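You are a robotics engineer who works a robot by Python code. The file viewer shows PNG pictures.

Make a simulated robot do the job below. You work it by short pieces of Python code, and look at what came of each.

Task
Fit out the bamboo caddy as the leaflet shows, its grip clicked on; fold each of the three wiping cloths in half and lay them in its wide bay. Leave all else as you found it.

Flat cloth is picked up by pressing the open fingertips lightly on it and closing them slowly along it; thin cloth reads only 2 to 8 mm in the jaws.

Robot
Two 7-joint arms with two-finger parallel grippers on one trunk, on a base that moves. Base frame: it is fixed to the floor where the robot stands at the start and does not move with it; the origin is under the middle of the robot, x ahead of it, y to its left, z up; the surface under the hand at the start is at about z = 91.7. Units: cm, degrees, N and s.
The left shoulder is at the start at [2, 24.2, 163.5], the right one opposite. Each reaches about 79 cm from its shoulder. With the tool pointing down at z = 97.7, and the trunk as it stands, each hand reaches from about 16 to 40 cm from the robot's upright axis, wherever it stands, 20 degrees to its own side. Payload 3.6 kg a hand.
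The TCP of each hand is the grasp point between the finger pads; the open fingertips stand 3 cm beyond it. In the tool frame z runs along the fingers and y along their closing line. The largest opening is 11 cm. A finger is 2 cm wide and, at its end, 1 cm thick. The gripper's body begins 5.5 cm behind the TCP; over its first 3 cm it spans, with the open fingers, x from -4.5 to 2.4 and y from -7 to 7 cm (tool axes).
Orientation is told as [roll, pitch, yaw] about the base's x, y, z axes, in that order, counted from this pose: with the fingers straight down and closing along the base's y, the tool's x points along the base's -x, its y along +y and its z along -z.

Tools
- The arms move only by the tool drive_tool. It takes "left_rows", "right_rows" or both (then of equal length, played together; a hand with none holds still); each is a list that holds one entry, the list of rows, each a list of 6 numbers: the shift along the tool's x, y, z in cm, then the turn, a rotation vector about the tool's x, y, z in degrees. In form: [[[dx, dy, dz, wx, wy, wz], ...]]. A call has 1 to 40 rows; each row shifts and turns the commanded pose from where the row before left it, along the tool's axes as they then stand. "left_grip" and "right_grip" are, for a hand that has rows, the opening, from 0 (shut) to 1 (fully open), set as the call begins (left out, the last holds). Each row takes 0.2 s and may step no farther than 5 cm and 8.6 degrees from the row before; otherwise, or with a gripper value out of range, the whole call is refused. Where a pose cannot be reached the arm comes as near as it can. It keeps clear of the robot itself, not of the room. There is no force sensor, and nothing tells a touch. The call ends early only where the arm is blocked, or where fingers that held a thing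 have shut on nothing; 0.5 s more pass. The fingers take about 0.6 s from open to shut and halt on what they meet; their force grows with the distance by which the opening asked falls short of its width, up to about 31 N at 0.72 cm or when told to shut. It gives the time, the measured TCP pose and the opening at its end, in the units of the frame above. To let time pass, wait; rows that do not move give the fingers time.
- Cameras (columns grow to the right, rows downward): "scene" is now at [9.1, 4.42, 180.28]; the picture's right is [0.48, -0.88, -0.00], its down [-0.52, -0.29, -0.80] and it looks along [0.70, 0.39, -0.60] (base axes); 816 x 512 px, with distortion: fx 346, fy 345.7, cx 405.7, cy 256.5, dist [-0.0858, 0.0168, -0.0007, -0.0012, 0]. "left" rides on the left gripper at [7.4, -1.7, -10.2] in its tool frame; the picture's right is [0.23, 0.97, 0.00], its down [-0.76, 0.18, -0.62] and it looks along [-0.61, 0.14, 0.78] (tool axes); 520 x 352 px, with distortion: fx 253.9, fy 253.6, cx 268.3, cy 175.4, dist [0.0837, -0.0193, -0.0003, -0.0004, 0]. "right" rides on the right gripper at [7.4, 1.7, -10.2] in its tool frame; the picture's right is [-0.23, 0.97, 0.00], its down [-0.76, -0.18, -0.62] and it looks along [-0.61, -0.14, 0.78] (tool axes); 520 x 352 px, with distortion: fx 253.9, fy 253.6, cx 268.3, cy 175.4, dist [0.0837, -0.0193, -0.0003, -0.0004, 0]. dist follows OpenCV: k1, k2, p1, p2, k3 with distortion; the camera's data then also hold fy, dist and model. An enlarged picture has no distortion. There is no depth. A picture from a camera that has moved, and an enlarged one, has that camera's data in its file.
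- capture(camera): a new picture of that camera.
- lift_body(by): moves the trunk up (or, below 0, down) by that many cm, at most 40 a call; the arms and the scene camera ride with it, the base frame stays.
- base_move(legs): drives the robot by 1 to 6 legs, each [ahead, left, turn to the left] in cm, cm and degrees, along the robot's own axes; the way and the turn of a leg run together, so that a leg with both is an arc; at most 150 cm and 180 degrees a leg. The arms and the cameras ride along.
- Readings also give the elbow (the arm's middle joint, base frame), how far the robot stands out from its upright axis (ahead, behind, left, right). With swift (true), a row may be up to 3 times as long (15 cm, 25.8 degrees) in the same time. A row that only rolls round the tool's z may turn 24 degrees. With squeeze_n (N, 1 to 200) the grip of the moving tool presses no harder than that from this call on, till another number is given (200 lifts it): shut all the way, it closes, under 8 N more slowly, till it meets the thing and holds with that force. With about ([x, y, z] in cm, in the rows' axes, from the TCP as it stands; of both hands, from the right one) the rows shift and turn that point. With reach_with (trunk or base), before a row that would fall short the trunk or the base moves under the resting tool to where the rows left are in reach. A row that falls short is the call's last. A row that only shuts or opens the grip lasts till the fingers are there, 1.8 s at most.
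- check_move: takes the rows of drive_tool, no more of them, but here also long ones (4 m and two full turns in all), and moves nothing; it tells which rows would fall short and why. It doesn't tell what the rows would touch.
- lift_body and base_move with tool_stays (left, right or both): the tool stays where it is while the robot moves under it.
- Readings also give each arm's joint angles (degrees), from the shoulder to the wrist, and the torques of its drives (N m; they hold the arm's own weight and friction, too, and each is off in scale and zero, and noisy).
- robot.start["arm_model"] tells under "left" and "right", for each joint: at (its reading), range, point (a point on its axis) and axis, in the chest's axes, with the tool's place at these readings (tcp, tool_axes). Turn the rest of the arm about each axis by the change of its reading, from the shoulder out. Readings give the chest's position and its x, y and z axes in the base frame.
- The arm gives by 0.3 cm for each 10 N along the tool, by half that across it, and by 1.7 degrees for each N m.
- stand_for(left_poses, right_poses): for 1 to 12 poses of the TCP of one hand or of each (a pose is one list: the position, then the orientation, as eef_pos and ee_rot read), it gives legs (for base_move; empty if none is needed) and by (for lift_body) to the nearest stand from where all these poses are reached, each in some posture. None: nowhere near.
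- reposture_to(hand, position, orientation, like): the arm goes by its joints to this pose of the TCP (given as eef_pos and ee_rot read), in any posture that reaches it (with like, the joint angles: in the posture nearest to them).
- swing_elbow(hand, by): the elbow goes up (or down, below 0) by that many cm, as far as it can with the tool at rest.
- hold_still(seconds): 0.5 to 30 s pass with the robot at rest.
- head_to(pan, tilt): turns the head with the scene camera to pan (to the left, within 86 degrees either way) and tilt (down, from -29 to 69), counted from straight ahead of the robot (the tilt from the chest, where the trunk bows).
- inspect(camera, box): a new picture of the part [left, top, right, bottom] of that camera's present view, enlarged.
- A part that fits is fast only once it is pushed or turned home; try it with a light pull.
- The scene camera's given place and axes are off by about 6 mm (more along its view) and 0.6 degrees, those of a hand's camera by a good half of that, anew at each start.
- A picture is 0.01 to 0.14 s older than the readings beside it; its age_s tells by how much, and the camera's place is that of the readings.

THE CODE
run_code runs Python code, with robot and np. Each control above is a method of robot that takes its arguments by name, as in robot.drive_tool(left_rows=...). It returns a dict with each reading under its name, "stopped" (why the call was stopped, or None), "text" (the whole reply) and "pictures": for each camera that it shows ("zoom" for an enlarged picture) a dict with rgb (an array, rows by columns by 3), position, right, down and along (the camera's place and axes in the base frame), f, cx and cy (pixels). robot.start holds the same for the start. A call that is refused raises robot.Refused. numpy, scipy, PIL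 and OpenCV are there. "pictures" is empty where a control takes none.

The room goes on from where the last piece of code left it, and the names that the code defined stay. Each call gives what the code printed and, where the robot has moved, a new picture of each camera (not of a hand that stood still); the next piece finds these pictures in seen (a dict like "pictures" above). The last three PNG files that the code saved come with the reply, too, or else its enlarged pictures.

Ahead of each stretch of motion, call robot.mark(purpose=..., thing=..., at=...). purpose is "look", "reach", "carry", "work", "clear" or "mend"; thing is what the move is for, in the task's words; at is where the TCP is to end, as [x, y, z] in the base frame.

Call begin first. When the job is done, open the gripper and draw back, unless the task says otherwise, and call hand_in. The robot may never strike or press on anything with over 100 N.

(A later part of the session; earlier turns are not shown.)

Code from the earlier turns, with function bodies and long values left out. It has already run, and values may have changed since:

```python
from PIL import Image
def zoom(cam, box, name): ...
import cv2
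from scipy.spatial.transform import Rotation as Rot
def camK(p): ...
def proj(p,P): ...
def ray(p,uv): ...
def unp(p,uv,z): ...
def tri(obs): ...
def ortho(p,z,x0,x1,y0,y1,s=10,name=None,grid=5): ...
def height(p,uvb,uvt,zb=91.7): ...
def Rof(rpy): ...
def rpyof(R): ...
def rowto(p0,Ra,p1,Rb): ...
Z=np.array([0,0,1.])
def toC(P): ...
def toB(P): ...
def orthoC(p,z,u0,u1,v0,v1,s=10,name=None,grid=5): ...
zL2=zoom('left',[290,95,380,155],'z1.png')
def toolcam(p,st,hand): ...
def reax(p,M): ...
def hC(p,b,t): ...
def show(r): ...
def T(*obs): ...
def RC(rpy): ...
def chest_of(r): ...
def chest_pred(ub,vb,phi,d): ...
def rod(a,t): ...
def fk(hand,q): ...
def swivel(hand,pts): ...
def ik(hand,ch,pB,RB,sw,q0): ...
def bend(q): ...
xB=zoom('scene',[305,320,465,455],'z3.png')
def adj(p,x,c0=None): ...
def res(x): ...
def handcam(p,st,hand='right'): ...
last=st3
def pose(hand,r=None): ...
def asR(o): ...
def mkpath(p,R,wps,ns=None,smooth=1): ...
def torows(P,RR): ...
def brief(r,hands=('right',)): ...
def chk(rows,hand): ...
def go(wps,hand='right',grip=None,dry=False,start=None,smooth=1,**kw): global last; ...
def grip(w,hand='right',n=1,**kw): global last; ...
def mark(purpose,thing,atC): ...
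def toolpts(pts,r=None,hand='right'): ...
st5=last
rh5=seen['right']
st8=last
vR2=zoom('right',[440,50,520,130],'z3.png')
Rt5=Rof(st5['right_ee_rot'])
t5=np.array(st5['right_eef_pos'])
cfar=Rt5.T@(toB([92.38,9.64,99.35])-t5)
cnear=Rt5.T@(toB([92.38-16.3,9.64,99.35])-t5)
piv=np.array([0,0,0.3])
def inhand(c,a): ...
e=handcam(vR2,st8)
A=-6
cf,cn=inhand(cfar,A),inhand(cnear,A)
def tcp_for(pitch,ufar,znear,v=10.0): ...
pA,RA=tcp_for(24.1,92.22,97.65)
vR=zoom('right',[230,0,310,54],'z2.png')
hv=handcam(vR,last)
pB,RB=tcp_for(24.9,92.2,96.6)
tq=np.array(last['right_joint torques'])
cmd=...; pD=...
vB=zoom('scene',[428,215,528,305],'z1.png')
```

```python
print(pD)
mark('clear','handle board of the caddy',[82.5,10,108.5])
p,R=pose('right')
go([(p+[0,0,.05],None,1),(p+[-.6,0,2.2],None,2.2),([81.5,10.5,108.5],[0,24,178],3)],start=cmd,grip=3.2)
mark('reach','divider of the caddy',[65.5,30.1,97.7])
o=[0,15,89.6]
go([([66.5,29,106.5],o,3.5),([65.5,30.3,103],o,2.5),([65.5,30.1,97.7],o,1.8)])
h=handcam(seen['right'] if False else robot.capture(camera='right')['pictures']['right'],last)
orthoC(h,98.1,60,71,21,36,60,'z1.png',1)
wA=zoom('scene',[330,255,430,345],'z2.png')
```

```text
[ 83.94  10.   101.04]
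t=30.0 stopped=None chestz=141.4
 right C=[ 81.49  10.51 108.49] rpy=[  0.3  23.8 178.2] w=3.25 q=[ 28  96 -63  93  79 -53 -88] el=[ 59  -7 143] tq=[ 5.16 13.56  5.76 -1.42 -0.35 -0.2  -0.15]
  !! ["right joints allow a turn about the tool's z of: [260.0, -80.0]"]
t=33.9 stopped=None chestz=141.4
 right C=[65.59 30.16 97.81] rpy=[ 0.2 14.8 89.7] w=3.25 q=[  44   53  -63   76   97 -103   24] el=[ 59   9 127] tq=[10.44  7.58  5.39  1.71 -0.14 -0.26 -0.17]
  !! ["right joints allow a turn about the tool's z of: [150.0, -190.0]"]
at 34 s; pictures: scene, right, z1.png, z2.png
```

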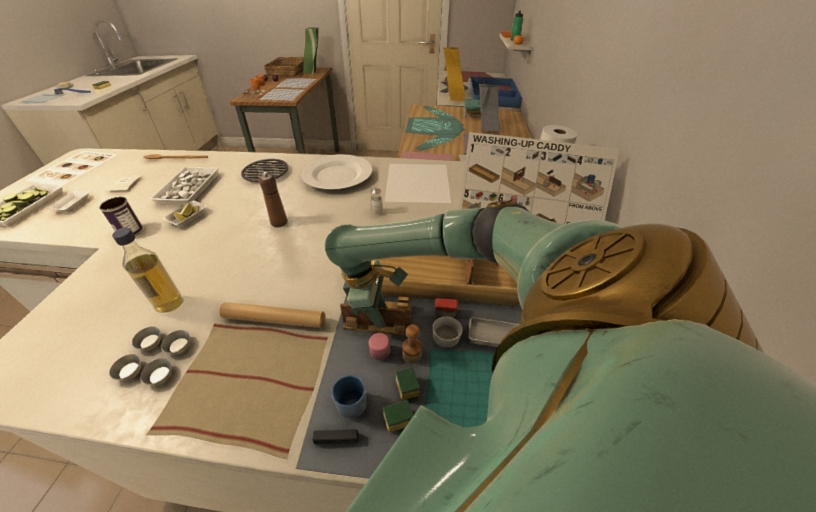

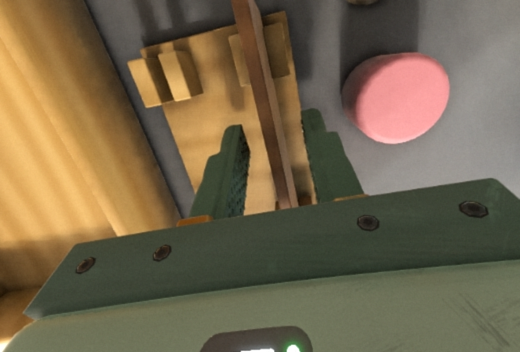

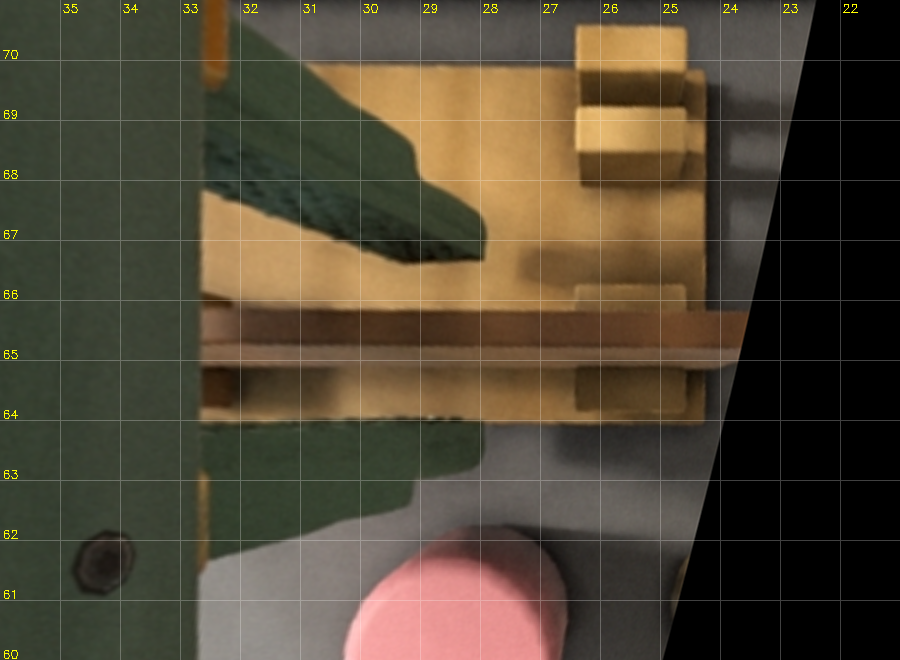

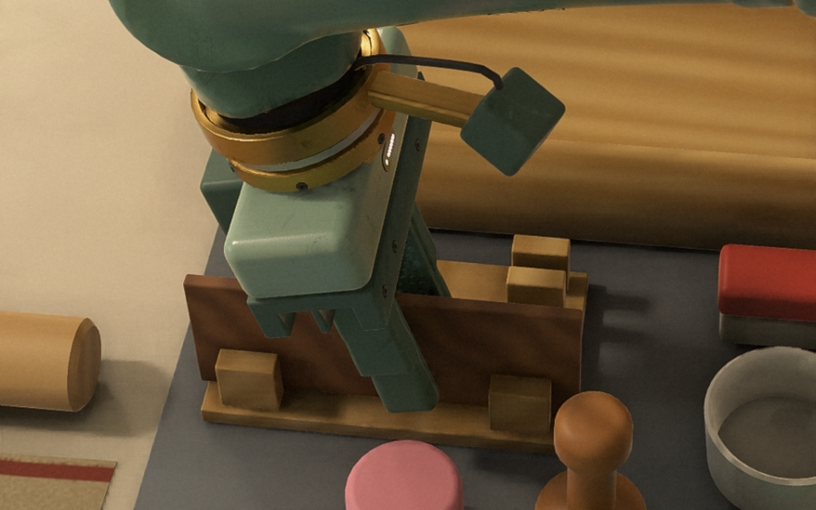

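```python
st9=last
print('fingertips pred',proj(wA,toolpts([[-.96,2.57,3],[.96,2.57,3]])))
def unpu(p,uv,u):
    c,v=ray(p,uv);c=toC(c);v=toC(v);return c+v*((u-c[0])/v[:,0])[:,None]
print(unpu(wA,[(185,282),(583,317),(202,379)],65.9))
grip(0)
stDiv=last
mark('carry','divider of the caddy',[84.0,0.3,104.2])
p,R=pose('right')
o=[0,15,90]
go([(p+[0,0,3],None,1.2),(p+[0,-1,8],o,2.8),([69,1.5,106],o,3.8),([75,-.6,106],o,3.2),([84.0,-.2,105.5],o,3),([84.0,0.3,104.2],o,1.5)])
vA=zoom('scene',[450,215,560,305],'z1.png')
vR=zoom('right',[200,0,320,81],'z2.png')
```

```text
fingertips pred [[385.   417.9 ]
 [431.49 414.49]]
[[65.9  38.53 98.45]
 [65.9  22.87 98.25]
 [65.9  38.61 92.26]]
t=34.4 stopped=None chestz=141.4
 right C=[65.53 30.12 97.77] rpy=[-0.2 14.8 89.7] w=0.53 q=[  43   53  -63   76   96 -103   24] el=[ 59   9 127] tq=[11.26  7.54  5.44  1.97  0.   -0.31 -0.15]
  !! ["right joints allow a turn about the tool's z of: [150.0, -190.0]"]
t=38.9 stopped=None chestz=141.4
 right C=[ 84.     0.24 104.17] rpy=[ 0.1 15.1 89.7] w=0.53 q=[ 33  82 -64  53 113 -81 -34] el=[ 60  -4 136] tq=[ 4.89 14.88  3.97 -1.64 -0.34 -0.19 -0.12]
  !! ["right joints allow a turn about the tool's z of: [200.0, -130.0]"]
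at 39 s; pictures: scene, right, z1.png, z2.png
```

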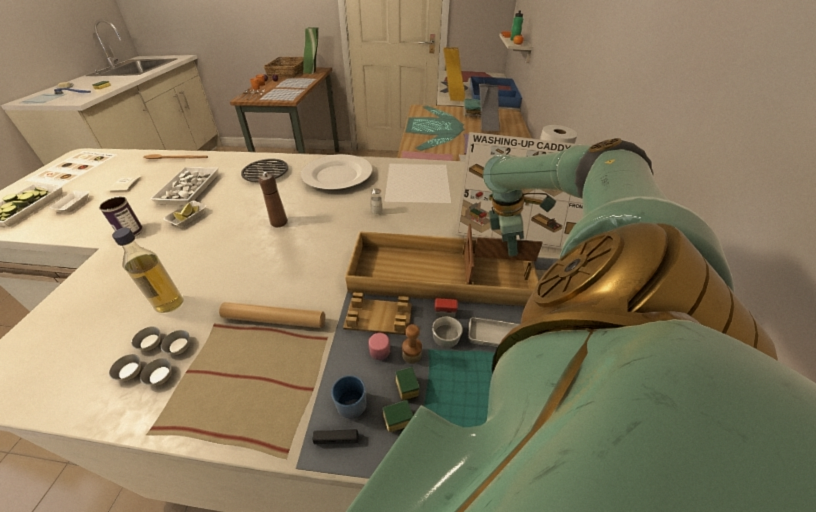

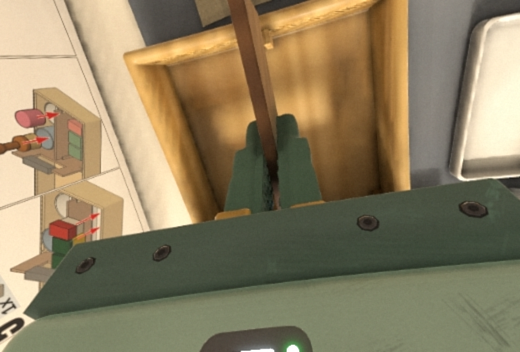

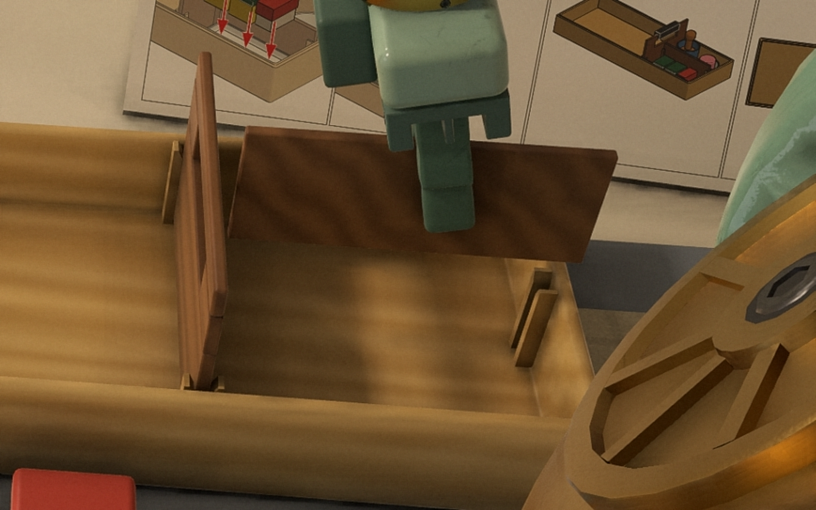

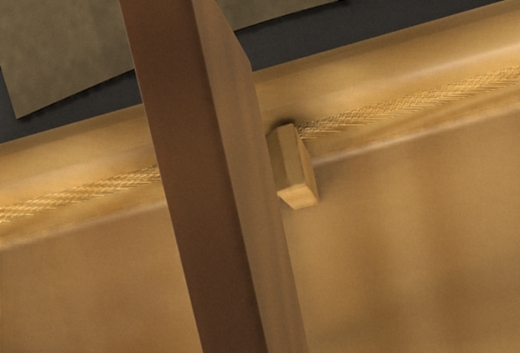

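```python
st10=last
hv=handcam(vR,last);print('cam',toC(hv['position']))
print('corner (near face)',toC(unp(hv,(250,62),98.85)))
print('near guide top',toC(unp(hv,[(293,123),(279,126),(306,183),(293,185)],97.3)),'chamfer low',toC(unp(hv,[(267,136),(276,191)],96.7)),'foot',toC(unp(hv,[(294,209),(318,203)],92.45)))
print('wall outer',toC(unp(hv,[(254,71),(495,1),(1,149)],97.4)))
print('div top edges',toC(unp(hv,[(120,1),(191,1),(201,351),(268,351)],104.5)))
print('scene div',unpu(vA,[(228,237),(581,262),(245,131),(616,155)],84.35))
print('scene end guides',toC(unp(vA,[(557,292),(551,270),(537,290),(533,269)],97.3)))
print('board top',toC(unp(vA,[(211,54),(224,294),(202,54),(212,293)],102.45)))
orthoC(handcam(robot.capture(camera='right')['pictures']['right'],last),97.35,73,95,-9,13,36,'z1.png',1);
```

```text
cam [ 82.69  -4.03 115.81]
corner (near face) [83.67 -6.67 98.85]
near guide top [[83.34 -6.03 97.3 ]
 [83.54 -6.03 97.3 ]
 [83.32 -5.22 97.3 ]
 [83.52 -5.24 97.3 ]] chamfer low [[83.78 -6.01 96.7 ]
 [83.82 -5.26 96.7 ]] foot [[83.81 -5.16 92.45]
 [83.34 -5.16 92.45]]
wall outer [[83.73 -6.77 97.4 ]
 [80.29 -6.81 97.4 ]
 [87.61 -6.68 97.4 ]]
div top edges [[ 84.33  -6.49 104.5 ]
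 [ 83.73  -6.34 104.5 ]
 [ 84.38  -3.59 104.5 ]
 [ 83.75  -3.45 104.5 ]]
scene div [[ 84.35   8.53  98.9 ]
 [ 84.35  -7.13  98.82]
 [ 84.35   8.61 105.07]
 [ 84.35  -7.04 105.03]]
scene end guides [[83.91 -6.38 97.3 ]
 [85.37 -6.35 97.3 ]
 [83.96 -5.5  97.3 ]
 [85.36 -5.55 97.3 ]]
board top [[ 93.38   9.39 102.45]
 [ 76.78   9.5  102.45]
 [ 93.33   9.81 102.45]
 [ 76.79   9.99 102.45]]
at 39 s; pictures: z1.png
```

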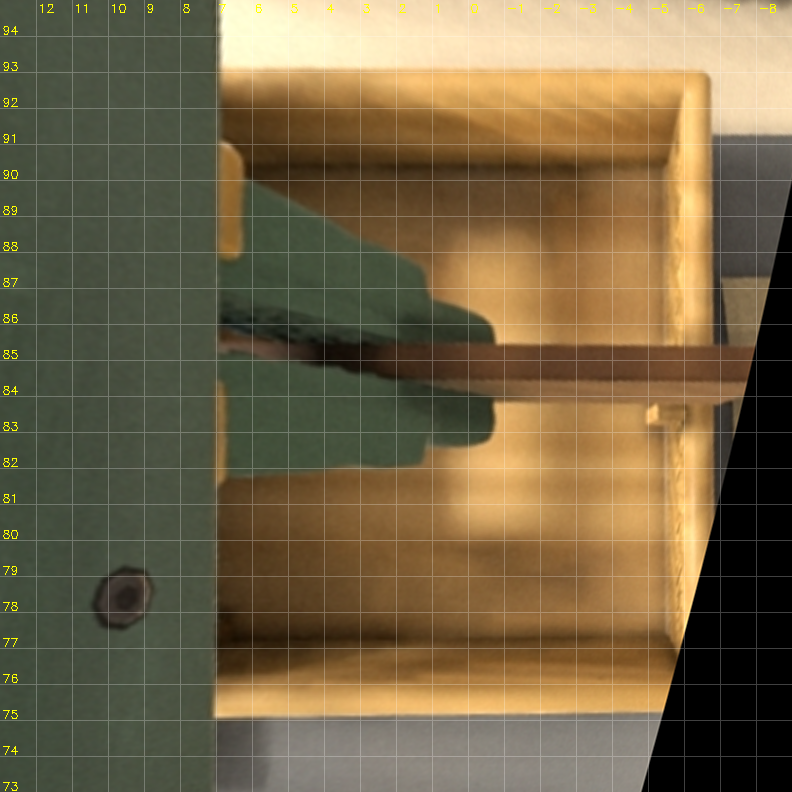

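```python
p,R=pose('right')
cmd=(p+[.2,.86,-1.15],Rof([0,15.1,90]))
go([(cmd[0],cmd[1],.7)])
vA=zoom('scene',[460,235,550,295],'z1.png')
vR=zoom('right',[225,0,305,54],'z2.png')
hv=handcam(vR,last)
```

```text
t=39.8 stopped=None chestz=141.4
 right C=[ 84.2   1.1 103. ] rpy=[ 0.1 15.1 90.2] w=0.53 q=[ 34  79 -64  50 112 -81 -35] el=[ 60  -3 135] tq=[ 5.61 15.05  3.75 -1.4  -0.35 -0.21 -0.11]
  !! ["right joints allow a turn about the tool's z of: [200.0, -130.0]"]
at 40 s; pictures: scene, right, z1.png, z2.png
```

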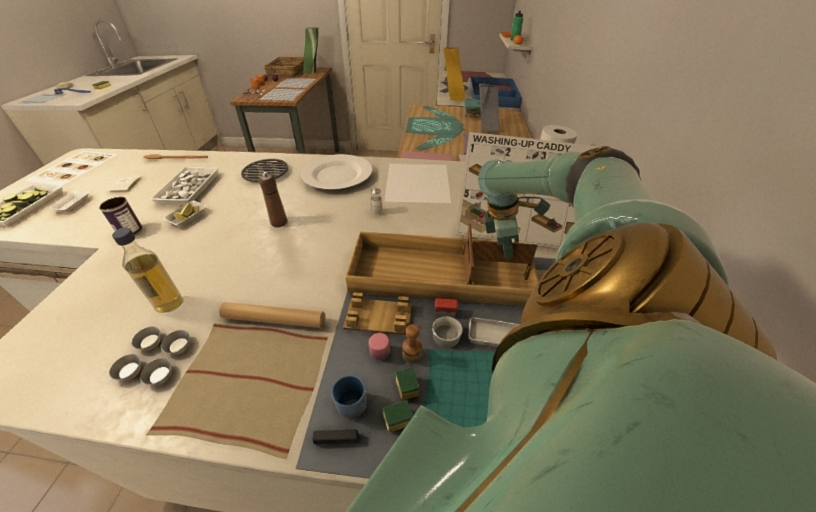

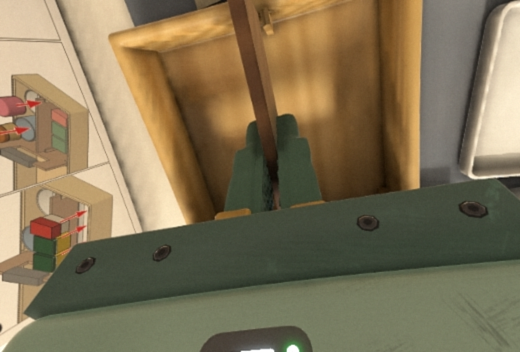

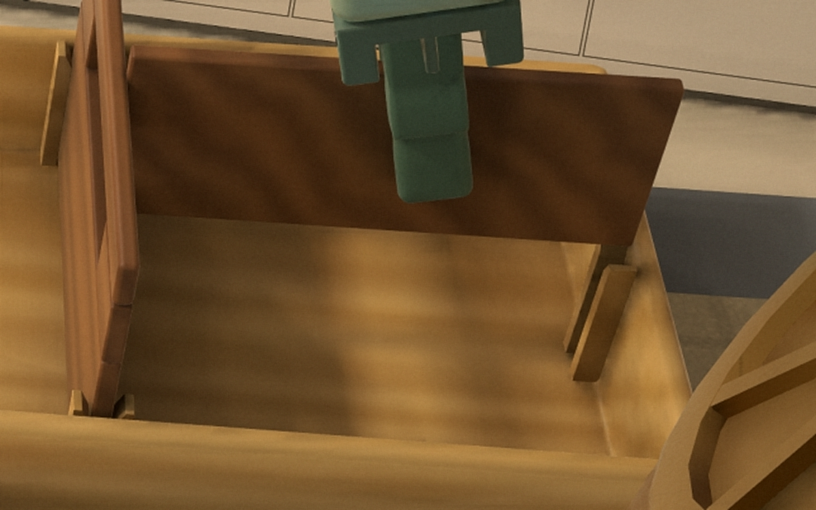

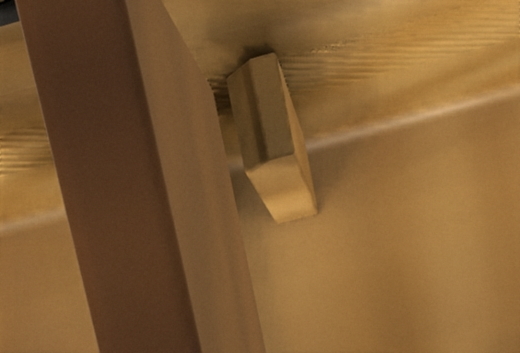

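```python
print('corner',toC(unp(hv,(212,92),97.68)))
print('guide top back',toC(unp(hv,[(275,52),(250,58)],97.3)),'chamfer low',toC(unp(hv,[(227,78),(245,171)],96.7)),'foot',toC(unp(hv,[(277,223),(317,213)],92.45)))
print('scene div',unpu(vA,[(631,246),(683,85),(131,50)],84.55))
print('scene guide',toC(unp(vA,[(638,269),(609,265)],97.3)))
print('board top',toC(unp(vA,[(137,268),(118,266)],102.45)))
```

```text
corner [83.96 -5.81 97.68]
guide top back [[83.37 -6.04 97.3 ]
 [83.6  -6.05 97.3 ]] chamfer low [[83.86 -6.04 96.7 ]
 [83.86 -5.28 96.7 ]] foot [[83.83 -5.17 92.45]
 [83.36 -5.17 92.45]]
scene div [[ 84.55  -6.26  97.61]
 [ 84.55  -6.19 103.93]
 [ 84.55   9.45 103.93]]
scene guide [[83.89 -6.43 97.3 ]
 [83.98 -5.6  97.3 ]]
board top [[ 76.92   9.43 102.45]
 [ 76.95   9.94 102.45]]
at 40 s; pictures: none, as the robot has not moved
```

```python
mark('work','divider into its slots',[84.2,1.04,97.5])
p,R=pose('right');t0=last['right_joint torques'][1]
go([(p+[-.02,-.06,-1.2],None,.6)])
if abs(last['right_joint torques'][1]-t0)<2.5 and not last['stopped']:
    go([([p[0]-.02,p[1]-.06,98.4],None,.9),([p[0]-.02,p[1]-.06,97.5],None,.45)],start=(p+[-.02,-.06,-1.2],R));cmd=(np.array([p[0]-.02,p[1]-.06,97.5]),R)
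vA=zoom('scene',[460,235,550,295],'z1.png')
```

```text
t=40.6 stopped=None chestz=141.4
 right C=[ 84.16   1.08 101.81] rpy=[ 0.1 15.1 90.2] w=0.53 q=[ 34  77 -64  48 111 -79 -36] el=[ 60  -2 134] tq=[ 6.22 15.09  3.75 -1.67 -0.32 -0.26 -0.1 ]
  !! ["right joints allow a turn about the tool's z of: [210.0, -130.0]"]
t=42.4 stopped=None chestz=141.4
 right C=[84.16  1.03 97.86] rpy=[-0.1 14.7 90.2] w=0.53 q=[ 33  70 -63  36 110 -76 -42] el=[ 60   0 131] tq=[ 4.33 11.26  1.77 -1.11  0.06 -0.18 -0.02]
  !! ["right joints allow a turn about the tool's z of: [210.0, -130.0]"]
at 42 s; pictures: scene, right, z1.png
```

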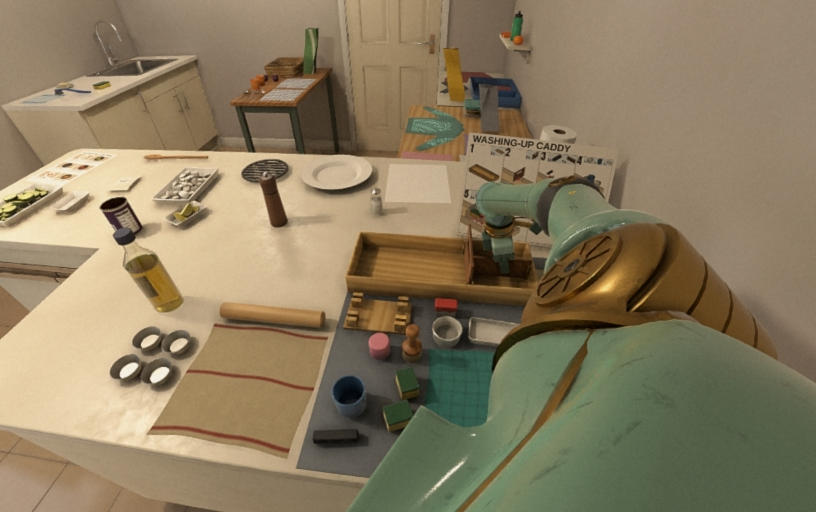

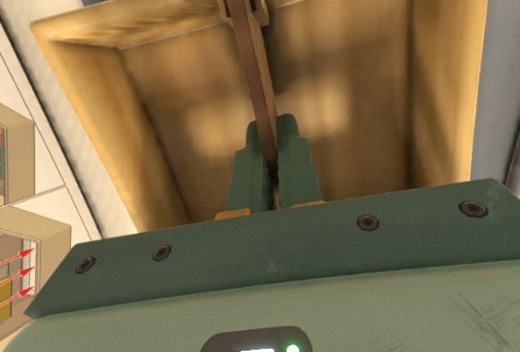

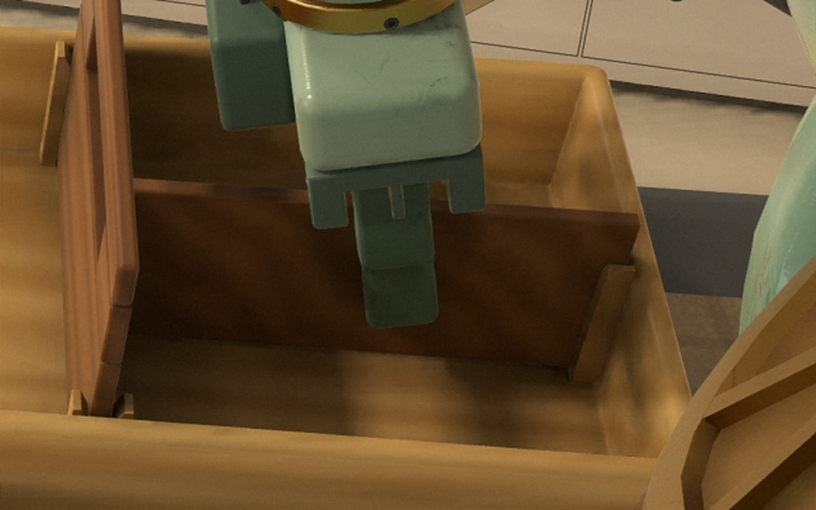

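```python
G=toC(unp(xB,[(145,415),(308,407),(311,446),(141,455)],93.7));print(G,G.mean(0))
G2=toC(unp(zL2,[(120,108),(411,183),(383,247),(99,172)],93.7));print(G2,G2.mean(0))
mark('clear','divider of the caddy',[84,0.8,104])
p,R=pose('right')
go([(p+[0,0,.05],None,1),(p+[0,-.1,2],None,2),([83.6,.8,104.5],None,3)],start=cmd,grip=3.6)
mark('reach','grip of the caddy',[39.7,34.0,102])
go([([72,4,108],[0,12,91],3.5),([46,29.5,107],[0,2,97],4),([39.7,34,102],[0,0,98],2.8)])
rhG=robot.capture(camera='right')['pictures']['right'];stG=last
orthoC(handcam(rhG,last),93.7,34,50,26,42,50,'z1.png',1);
```

```text
[[40.4  38.03 93.7 ]
 [41.56 30.22 93.7 ]
 [39.83 29.71 93.7 ]
 [38.62 37.67 93.7 ]] [40.1  33.91 93.7 ]
[[39.51 29.99 93.7 ]
 [38.26 37.6  93.7 ]
 [40.04 38.06 93.7 ]
 [41.19 30.37 93.7 ]] [39.75 34.01 93.7 ]
t=43.7 stopped=None chestz=141.4
 right C=[ 83.52   0.8  104.44] rpy=[-0.1 15.2 90.1] w=3.63 q=[ 32  83 -63  57 112 -81 -32] el=[ 60  -4 137] tq=[ 5.67 14.28  4.46 -1.99 -0.18 -0.37 -0.18]
  !! ["right joints allow a turn about the tool's z of: [200.0, -140.0]"]
t=47.8 stopped=None chestz=141.6
 right C=[ 39.59  33.98 102.23] rpy=[ 0.1 -0.1 98.2] w=3.63 q=[  39   46  -71  121   85 -109   66] el=[ 56  10 123] tq=[ 8.38  3.45  5.08  4.04 -0.12 -0.03 -0.16]
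  !! ["right joints allow a turn about the tool's z of: [100.0, -240.0]"]
at 48 s; pictures: scene, right, z1.png
```

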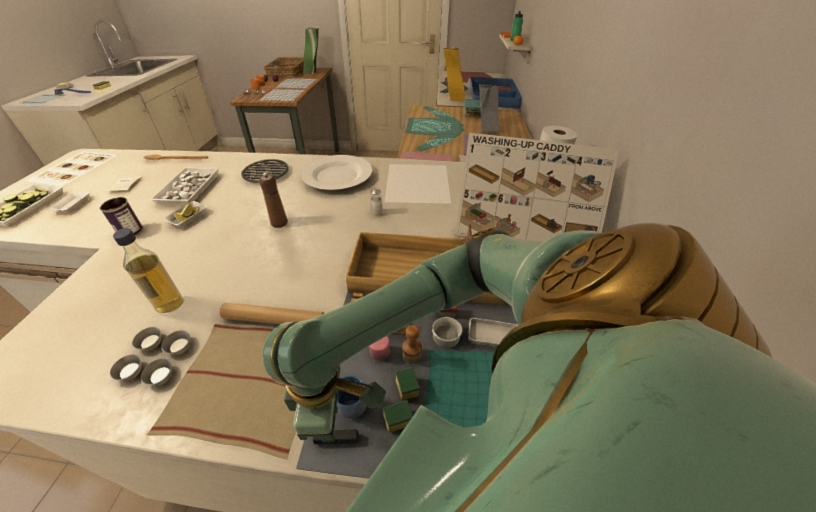

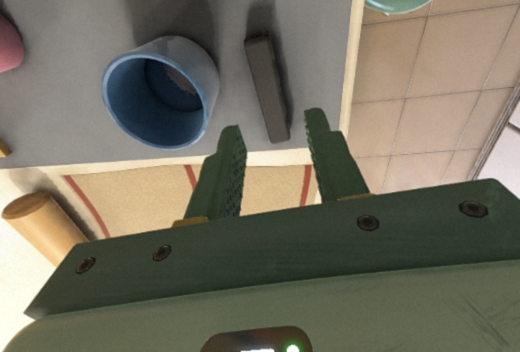

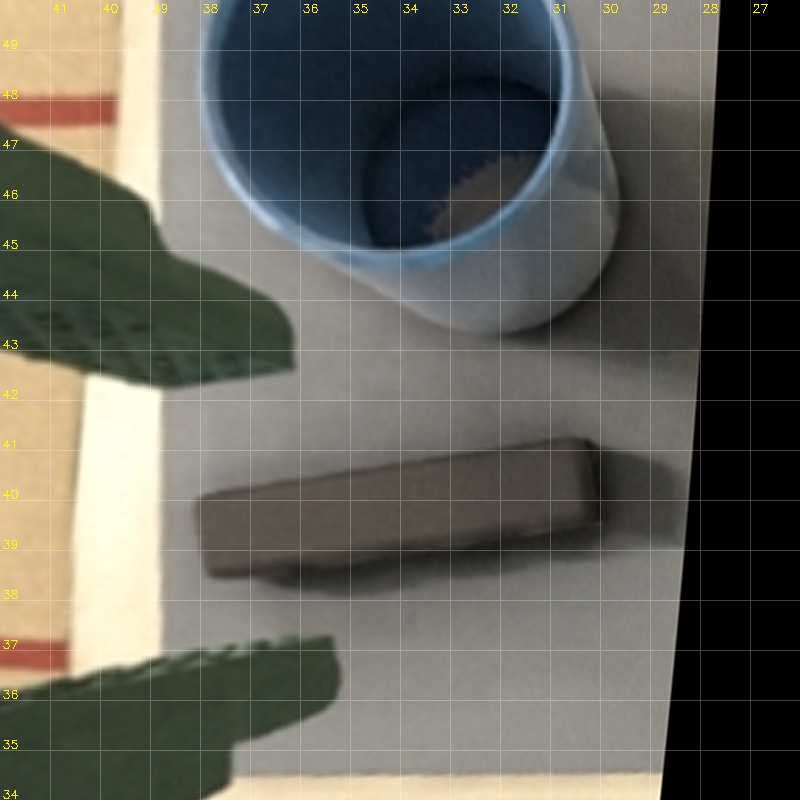

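```python
gR=zoom('right',[220,20,320,155],'z1.png');hg=handcam(gR,stG)
gS=zoom('scene',[305,420,365,455],'z2.png')
gS2=zoom('scene',[440,225,540,290],'z3.png')
```

```text
at 48 s; pictures: z1.png, z2.png, z3.png
```

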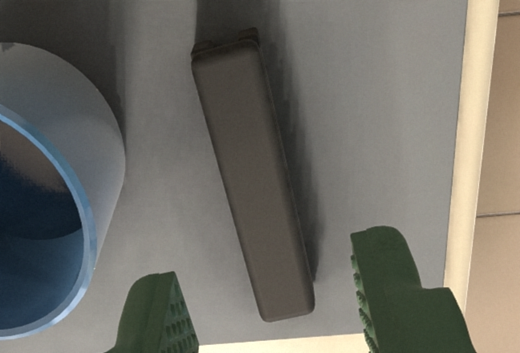

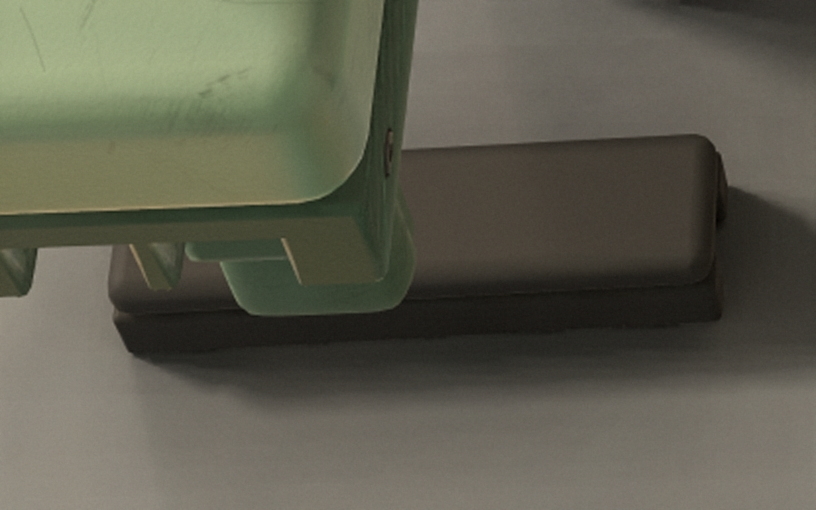

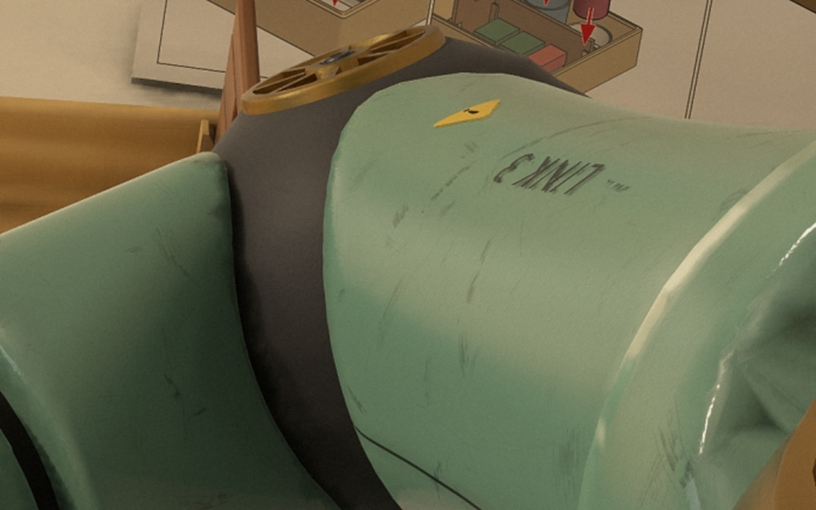

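```python
print(hC(gS,(722,321),(711,272)),hC(gS,(130,352),(111,303)))
for z in (93.6,93.9): 
    G=toC(unp(hg,[(190,59),(258,46),(316,313),(263,324)],z));print(G,G.mean(0))
gc=toC(unp(hg,[(190,59),(258,46),(316,313),(263,324)],93.75)).mean(0)
mark('reach','grip of the caddy',[gc[0],gc[1],95.4])
go([([gc[0],gc[1],98],[0,0,98.4],2),([gc[0],gc[1],95.4],None,1.3)])
grip(0)
stGg=last
a=zoom('right',[220,60,340,220],'z1.png')
```

```text
(array([39.97, 29.99, 91.7 ]), array([39.97, 29.97, 93.43])) (array([38.79, 37.84, 91.7 ]), array([38.82, 37.79, 93.36]))
[[41.26 30.43 93.6 ]
 [39.55 30.28 93.6 ]
 [38.34 38.02 93.6 ]
 [40.04 38.28 93.6 ]] [39.8  34.25 93.6 ]
[[41.23 30.37 93.9 ]
 [39.54 30.22 93.9 ]
 [38.36 37.83 93.9 ]
 [40.03 38.09 93.9 ]] [39.79 34.13 93.9 ]
t=49.1 stopped=None chestz=141.6
 right C=[39.88 34.23 95.4 ] rpy=[ 0.2 -0.1 98.2] w=3.63 q=[ 32  42 -72 110  73 -98  56] el=[ 54  10 121] tq=[ 7.99  3.57  4.63  4.13 -0.14 -0.07 -0.12]
  !! ["right joints allow a turn about the tool's z of: [120.0, -230.0]"]
t=49.7 stopped=None chestz=141.6
 right C=[39.91 34.24 95.37] rpy=[ 0.2 -0.1 98.2] w=1.71 q=[ 32  42 -72 110  73 -98  56] el=[ 54  10 121] tq=[ 8.51  3.17  4.42  3.94 -0.03 -0.07 -0.17]
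  !! ["right joints allow a turn about the tool's z of: [120.0, -230.0]"]
at 50 s; pictures: scene, right, z1.png
```

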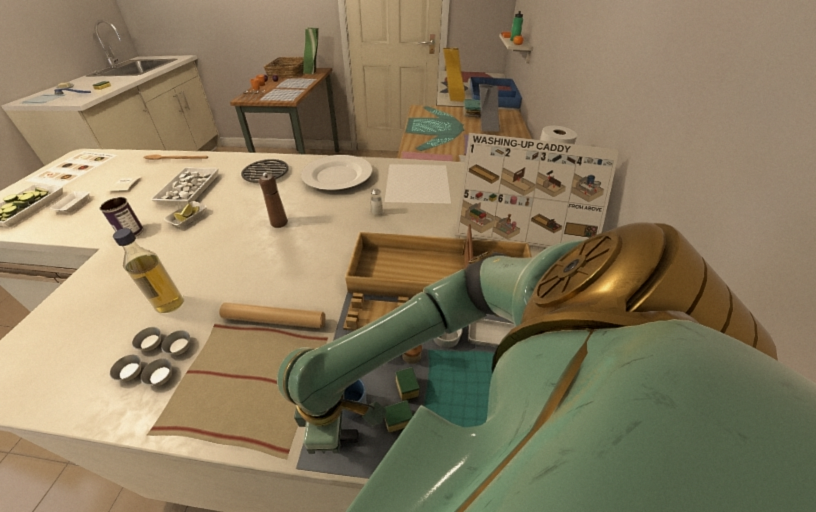

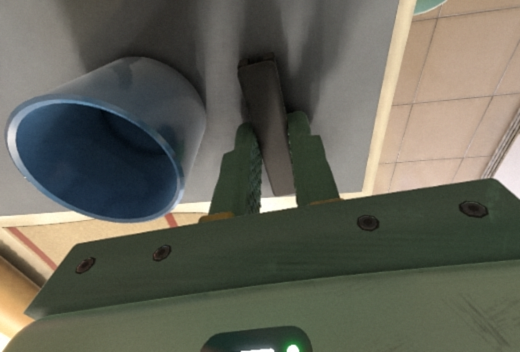

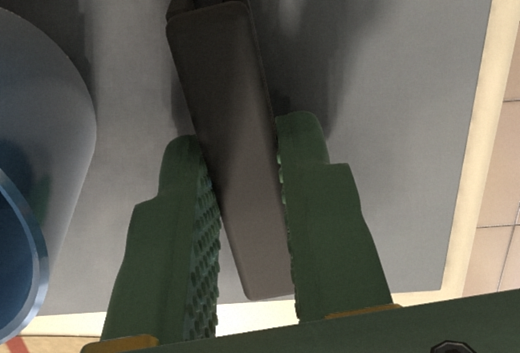

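```python
mark('carry','grip of the caddy',[84.05,10.0,107.5])
p,R=pose('right')
go([(p+[0,0,4],None,2),(p+[1.5,-.5,10.5],[0,0,104],3.5),([78,12,110],[0,0,176],3.8),([84.05,10,109],[0,0,180],2.5),([84.05,10,107.5],None,1.5)])
vA=zoom('scene',[435,215,505,280],'z1.png')
vR=zoom('right',[210,20,330,140],'z2.png')
hv=handcam(vR,last)
```

```text
t=54.1 stopped=None chestz=141.6
 right C=[ 84.03  10.05 107.55] rpy=[ -0.1   0.  180. ] w=1.71 q=[  35   82  -55   59  118  -82 -122] el=[ 60  -3 137] tq=[ 6.01 14.24  4.94 -0.67 -0.15 -0.01 -0.1 ]
  !! ["right joints allow a turn about the tool's z of: [290.0, -50.0]"]
at 54 s; pictures: scene, right, z1.png, z2.png
```

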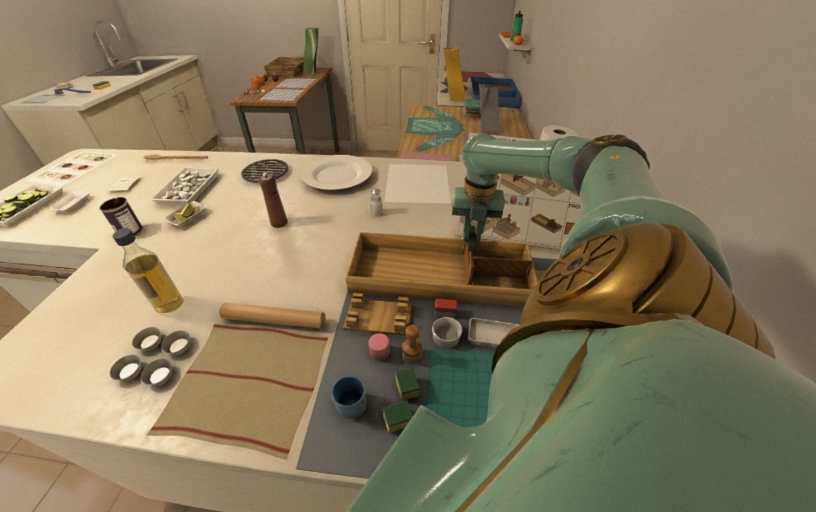

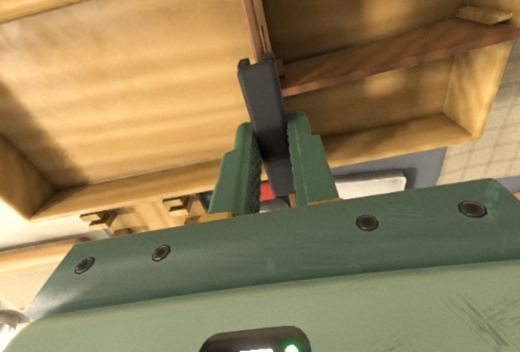

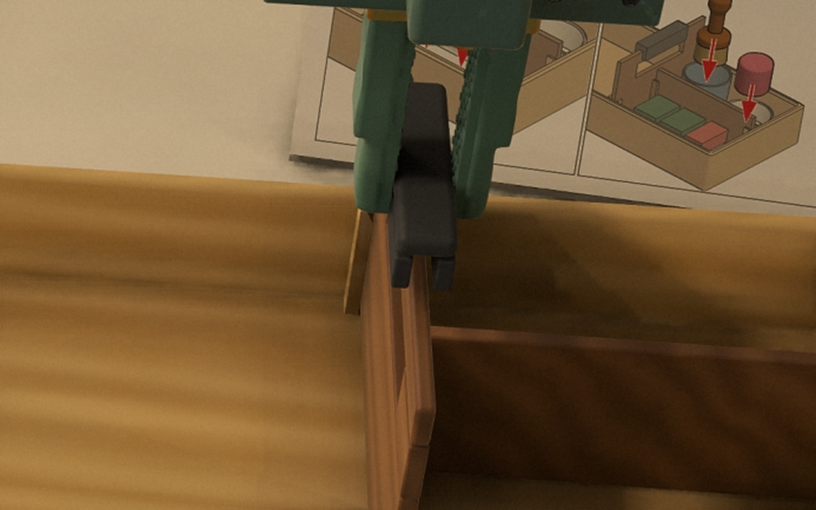

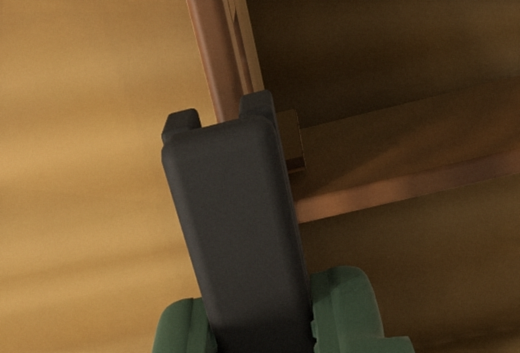

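```python
print('jaws',toC(unp(hv,[(169,114),(196,108),(243,95),(268,90)],103.88)))
for z in (102.5,102.9):
    print('bar',toC(unp(hv,[(186,1),(221,1),(217,118)],z)))
h=handcam(robot.capture(camera='right')['pictures']['right'],last)
print('bar near end',toC(unp(h,[(289,200),(296,200)],102.7)))
print('scene jaws',toC(unp(vA,[(392,287),(408,288),(436,289),(452,290)],103.88)))
print('scene bar',toC(unp(vA,[(415,409),(436,410),(410,300),(429,300)],102.6)))
orthoC(h,102.7,74,92,3,17,45,'z1.png',1)
a=zoom('right',[265,170,325,215],'z2.png')
```

```text
jaws [[ 87.99  10.94 103.88]
 [ 87.98  10.47 103.88]
 [ 88.     9.66 103.88]
 [ 87.98   9.24 103.88]]
bar [[ 89.35  10.35 102.5 ]
 [ 89.22   9.77 102.5 ]
 [ 87.4   10.32 102.5 ]]
bar [[ 89.4   10.31 102.9 ]
 [ 89.27   9.74 102.9 ]
 [ 87.5   10.27 102.9 ]]
bar near end [[ 76.55  10.36 102.7 ]
 [ 76.42   9.8  102.7 ]]
scene jaws [[ 80.68  10.68 103.88]
 [ 80.68  10.2  103.88]
 [ 80.72   9.36 103.88]
 [ 80.72   8.88 103.88]]
scene bar [[ 76.74   9.98 102.6 ]
 [ 76.76   9.37 102.6 ]
 [ 81.61   9.94 102.6 ]
 [ 81.67   9.36 102.6 ]]
at 54 s; pictures: z1.png, z2.png
```

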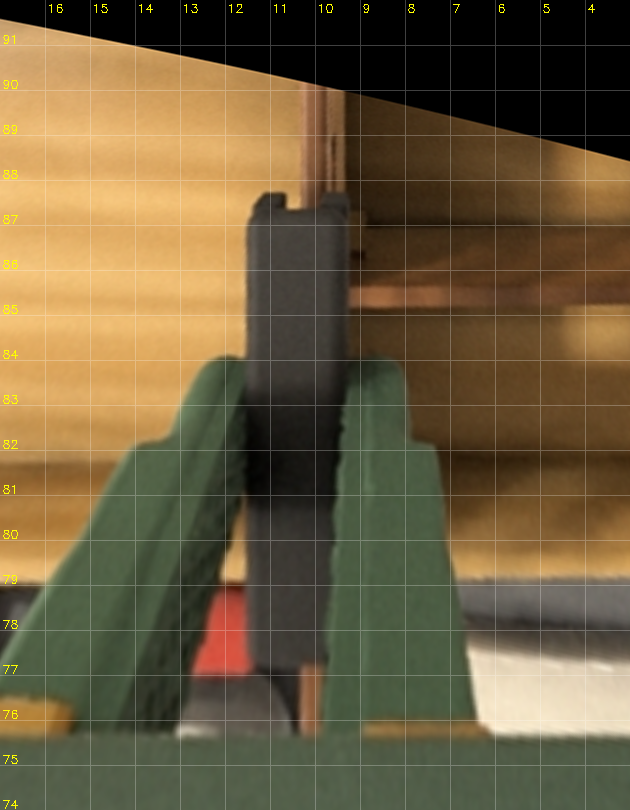

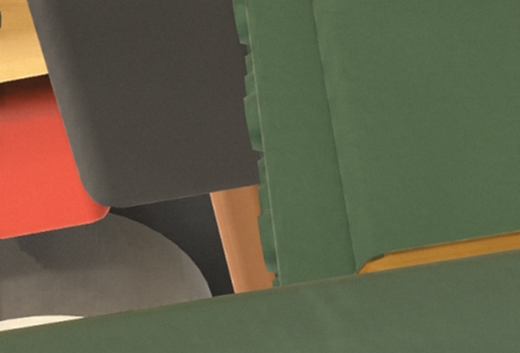

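```python
mark('work','grip clicked onto the handle',[84.0,10.0,105.0])
p,R=pose('right')
c1=np.array([84.0,9.99,105.7])
go([(c1,None,.6)])
a=zoom('scene',[450,225,495,265],'z1.png')
cmd=(c1,R)
```

```text
t=55.4 stopped=None chestz=141.6
 right C=[ 83.97   9.99 105.79] rpy=[  0.    0.1 180. ] w=1.71 q=[  34   80  -55   57  117  -79 -123] el=[ 60  -3 136] tq=[ 6.28 14.5   4.74 -0.71 -0.17 -0.02 -0.11]
  !! ["right joints allow a turn about the tool's z of: [290.0, -50.0]"]
at 55 s; pictures: scene, right, z1.png
```

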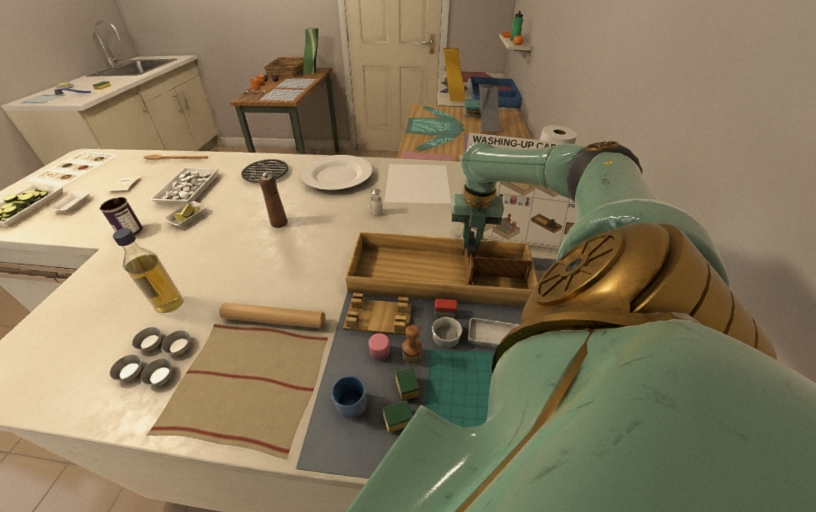

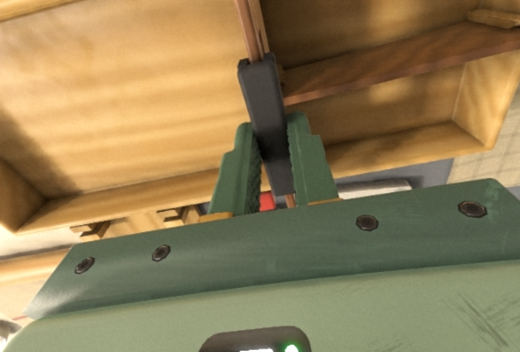

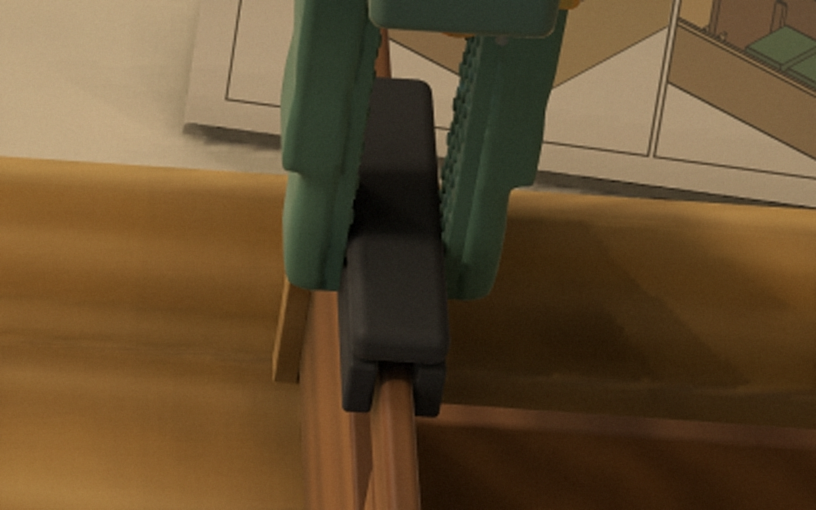

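```python
c2=np.array([84.0,9.99,104.3])
go([(c2,None,.35)],start=cmd);cmd=(c2,cmd[1])
a=zoom('scene',[450,225,495,265],'z1.png')
b=zoom('right',[210,20,330,140],'z2.png')
```

```text
t=56.6 stopped=None chestz=141.6
 right C=[ 84.     9.98 105.49] rpy=[ -0.3   0.3 179.8] w=1.71 q=[  34   78  -55   55  117  -79 -124] el=[ 60  -2 135] tq=[ 1.05  6.49  0.31  0.05 -0.23 -0.03 -0.1 ]
  !! ["right joints allow a turn about the tool's z of: [300.0, -50.0]"]
at 57 s; pictures: scene, right, z1.png, z2.png
```

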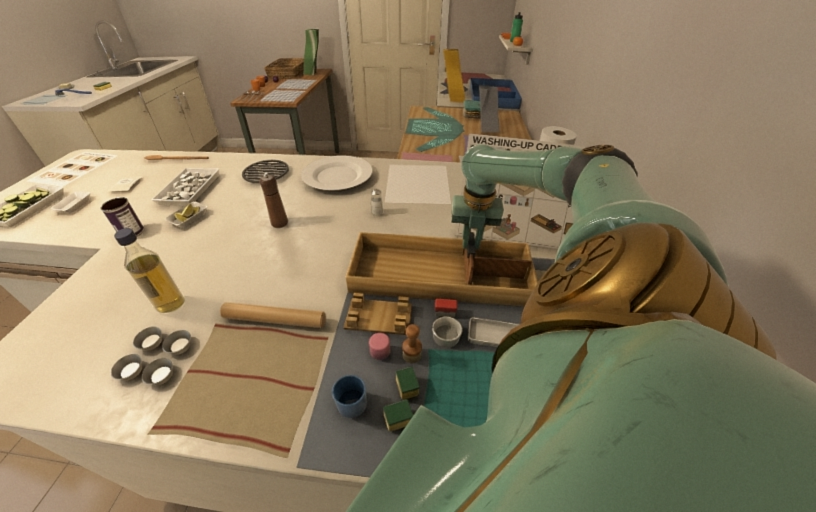

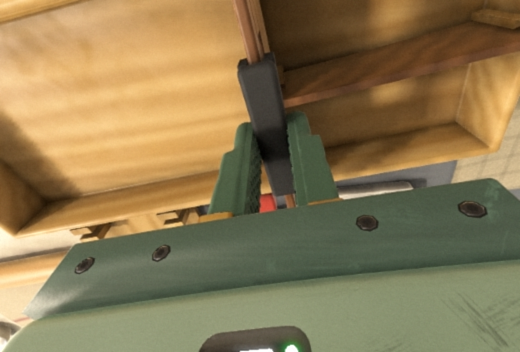

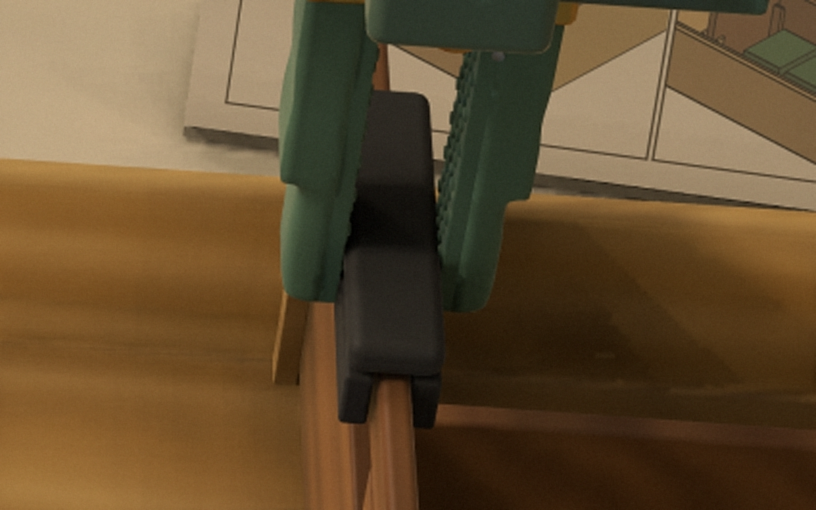

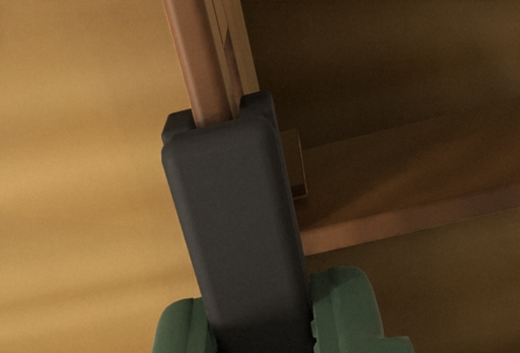

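```python
def force(r,t0,hand='right'):
    ch=chest_of(r);p,R,pts,axs=fk(hand,r[hand+'_joint angles'])
    J=np.array([np.cross(axs[i],(p-pts[i])/100) for i in range(7)])
    d=np.array(r[hand+'_joint torques'])-np.array(t0)
    F=np.linalg.lstsq(J,d,rcond=None)[0]
    Jz=J@(ch[1].T@Z)
    return toC(ch[1]@F), float(Jz@d/(Jz@Jz))
tq0=[6.15,14.4,4.85,-0.7,-0.16,-0.02,-0.1]
print(force(last,tq0))
a=zoom('scene',[462,246,482,262],'z0.png')
im=a['rgb'].astype(float);im=np.clip((im/255)**.6*255,0,255).astype(np.uint8)
Image.fromarray(im).save('z1.png')
b=zoom('right',[230,40,290,80],'z0.png')
im=b['rgb'].astype(float);im=np.clip((im/255)**.6*255,0,255).astype(np.uint8)
Image.fromarray(im).save('z2.png')
```

```text
(array([  0.61,   0.92, -20.16]), -19.828220844128282)
at 57 s; pictures: z1.png, z0.png, z2.png
```

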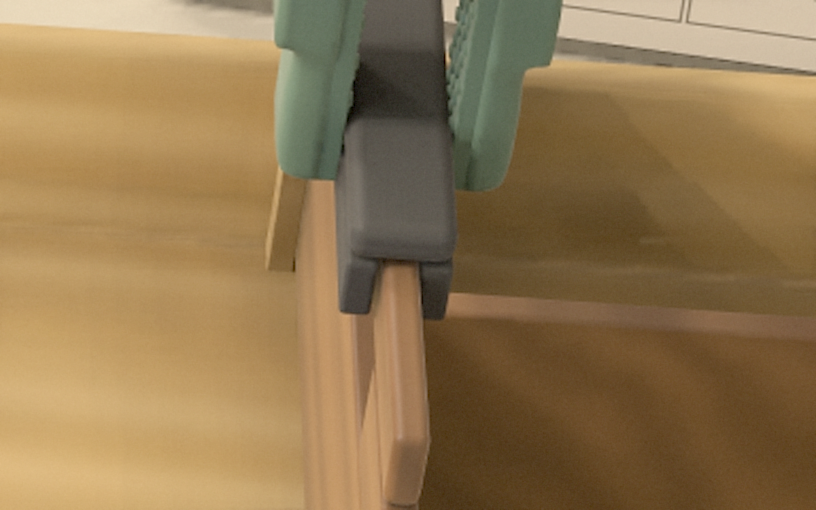

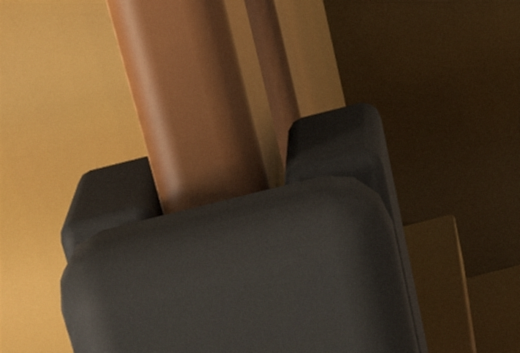

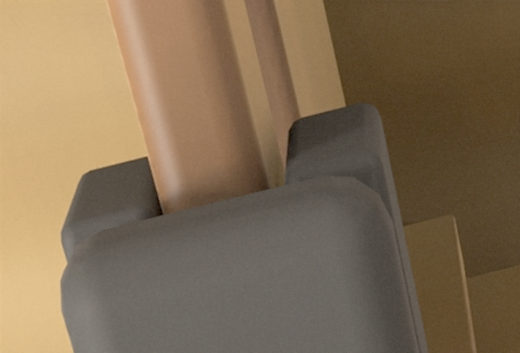

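```python
c3=np.array([84.0,9.99,103.5])
go([(c3,None,.4)],start=cmd);cmd=(c3,cmd[1]);print(force(last,tq0))
a=zoom('scene',[450,225,495,265],'z1.png')
if not last['stopped']:
    c4=np.array([84.0,9.99,106.0])
    go([([84.0,9.99,105.2],None,.9),(c4,None,.4)],start=cmd);cmd=(c4,cmd[1]);print(force(last,tq0))
    a=zoom('scene',[450,225,495,265],'z2.png')
    a=zoom('scene',[440,225,540,295],'z3.png')
```

```text
t=57.3 stopped=None chestz=141.6
 right C=[ 84.    10.01 105.47] rpy=[ -0.3   0.5 179.7] w=1.71 q=[  34   78  -55   54  116  -79 -125] el=[ 60  -2 135] tq=[-2.6   0.94 -3.45  0.13 -0.22  0.1  -0.06]
  !! ["right joints allow a turn about the tool's z of: [300.0, -40.0]"]
(array([  2.47,   1.14, -35.79]), -34.19242078465585)
t=58.4 stopped=None chestz=141.6
 right C=[ 84.01   9.97 106.08] rpy=[ -0.1   0.1 179.9] w=1.71 q=[  34   80  -54   57  117  -80 -123] el=[ 60  -3 136] tq=[ 6.81 13.84  4.99 -1.15 -0.25 -0.23 -0.16]
  !! ["right joints allow a turn about the tool's z of: [290.0, -50.0]"]
(array([ 2.35,  1.02, -1.45]), 0.08137112500668016)
at 58 s; pictures: scene, right, z1.png, z2.png, z3.png
```

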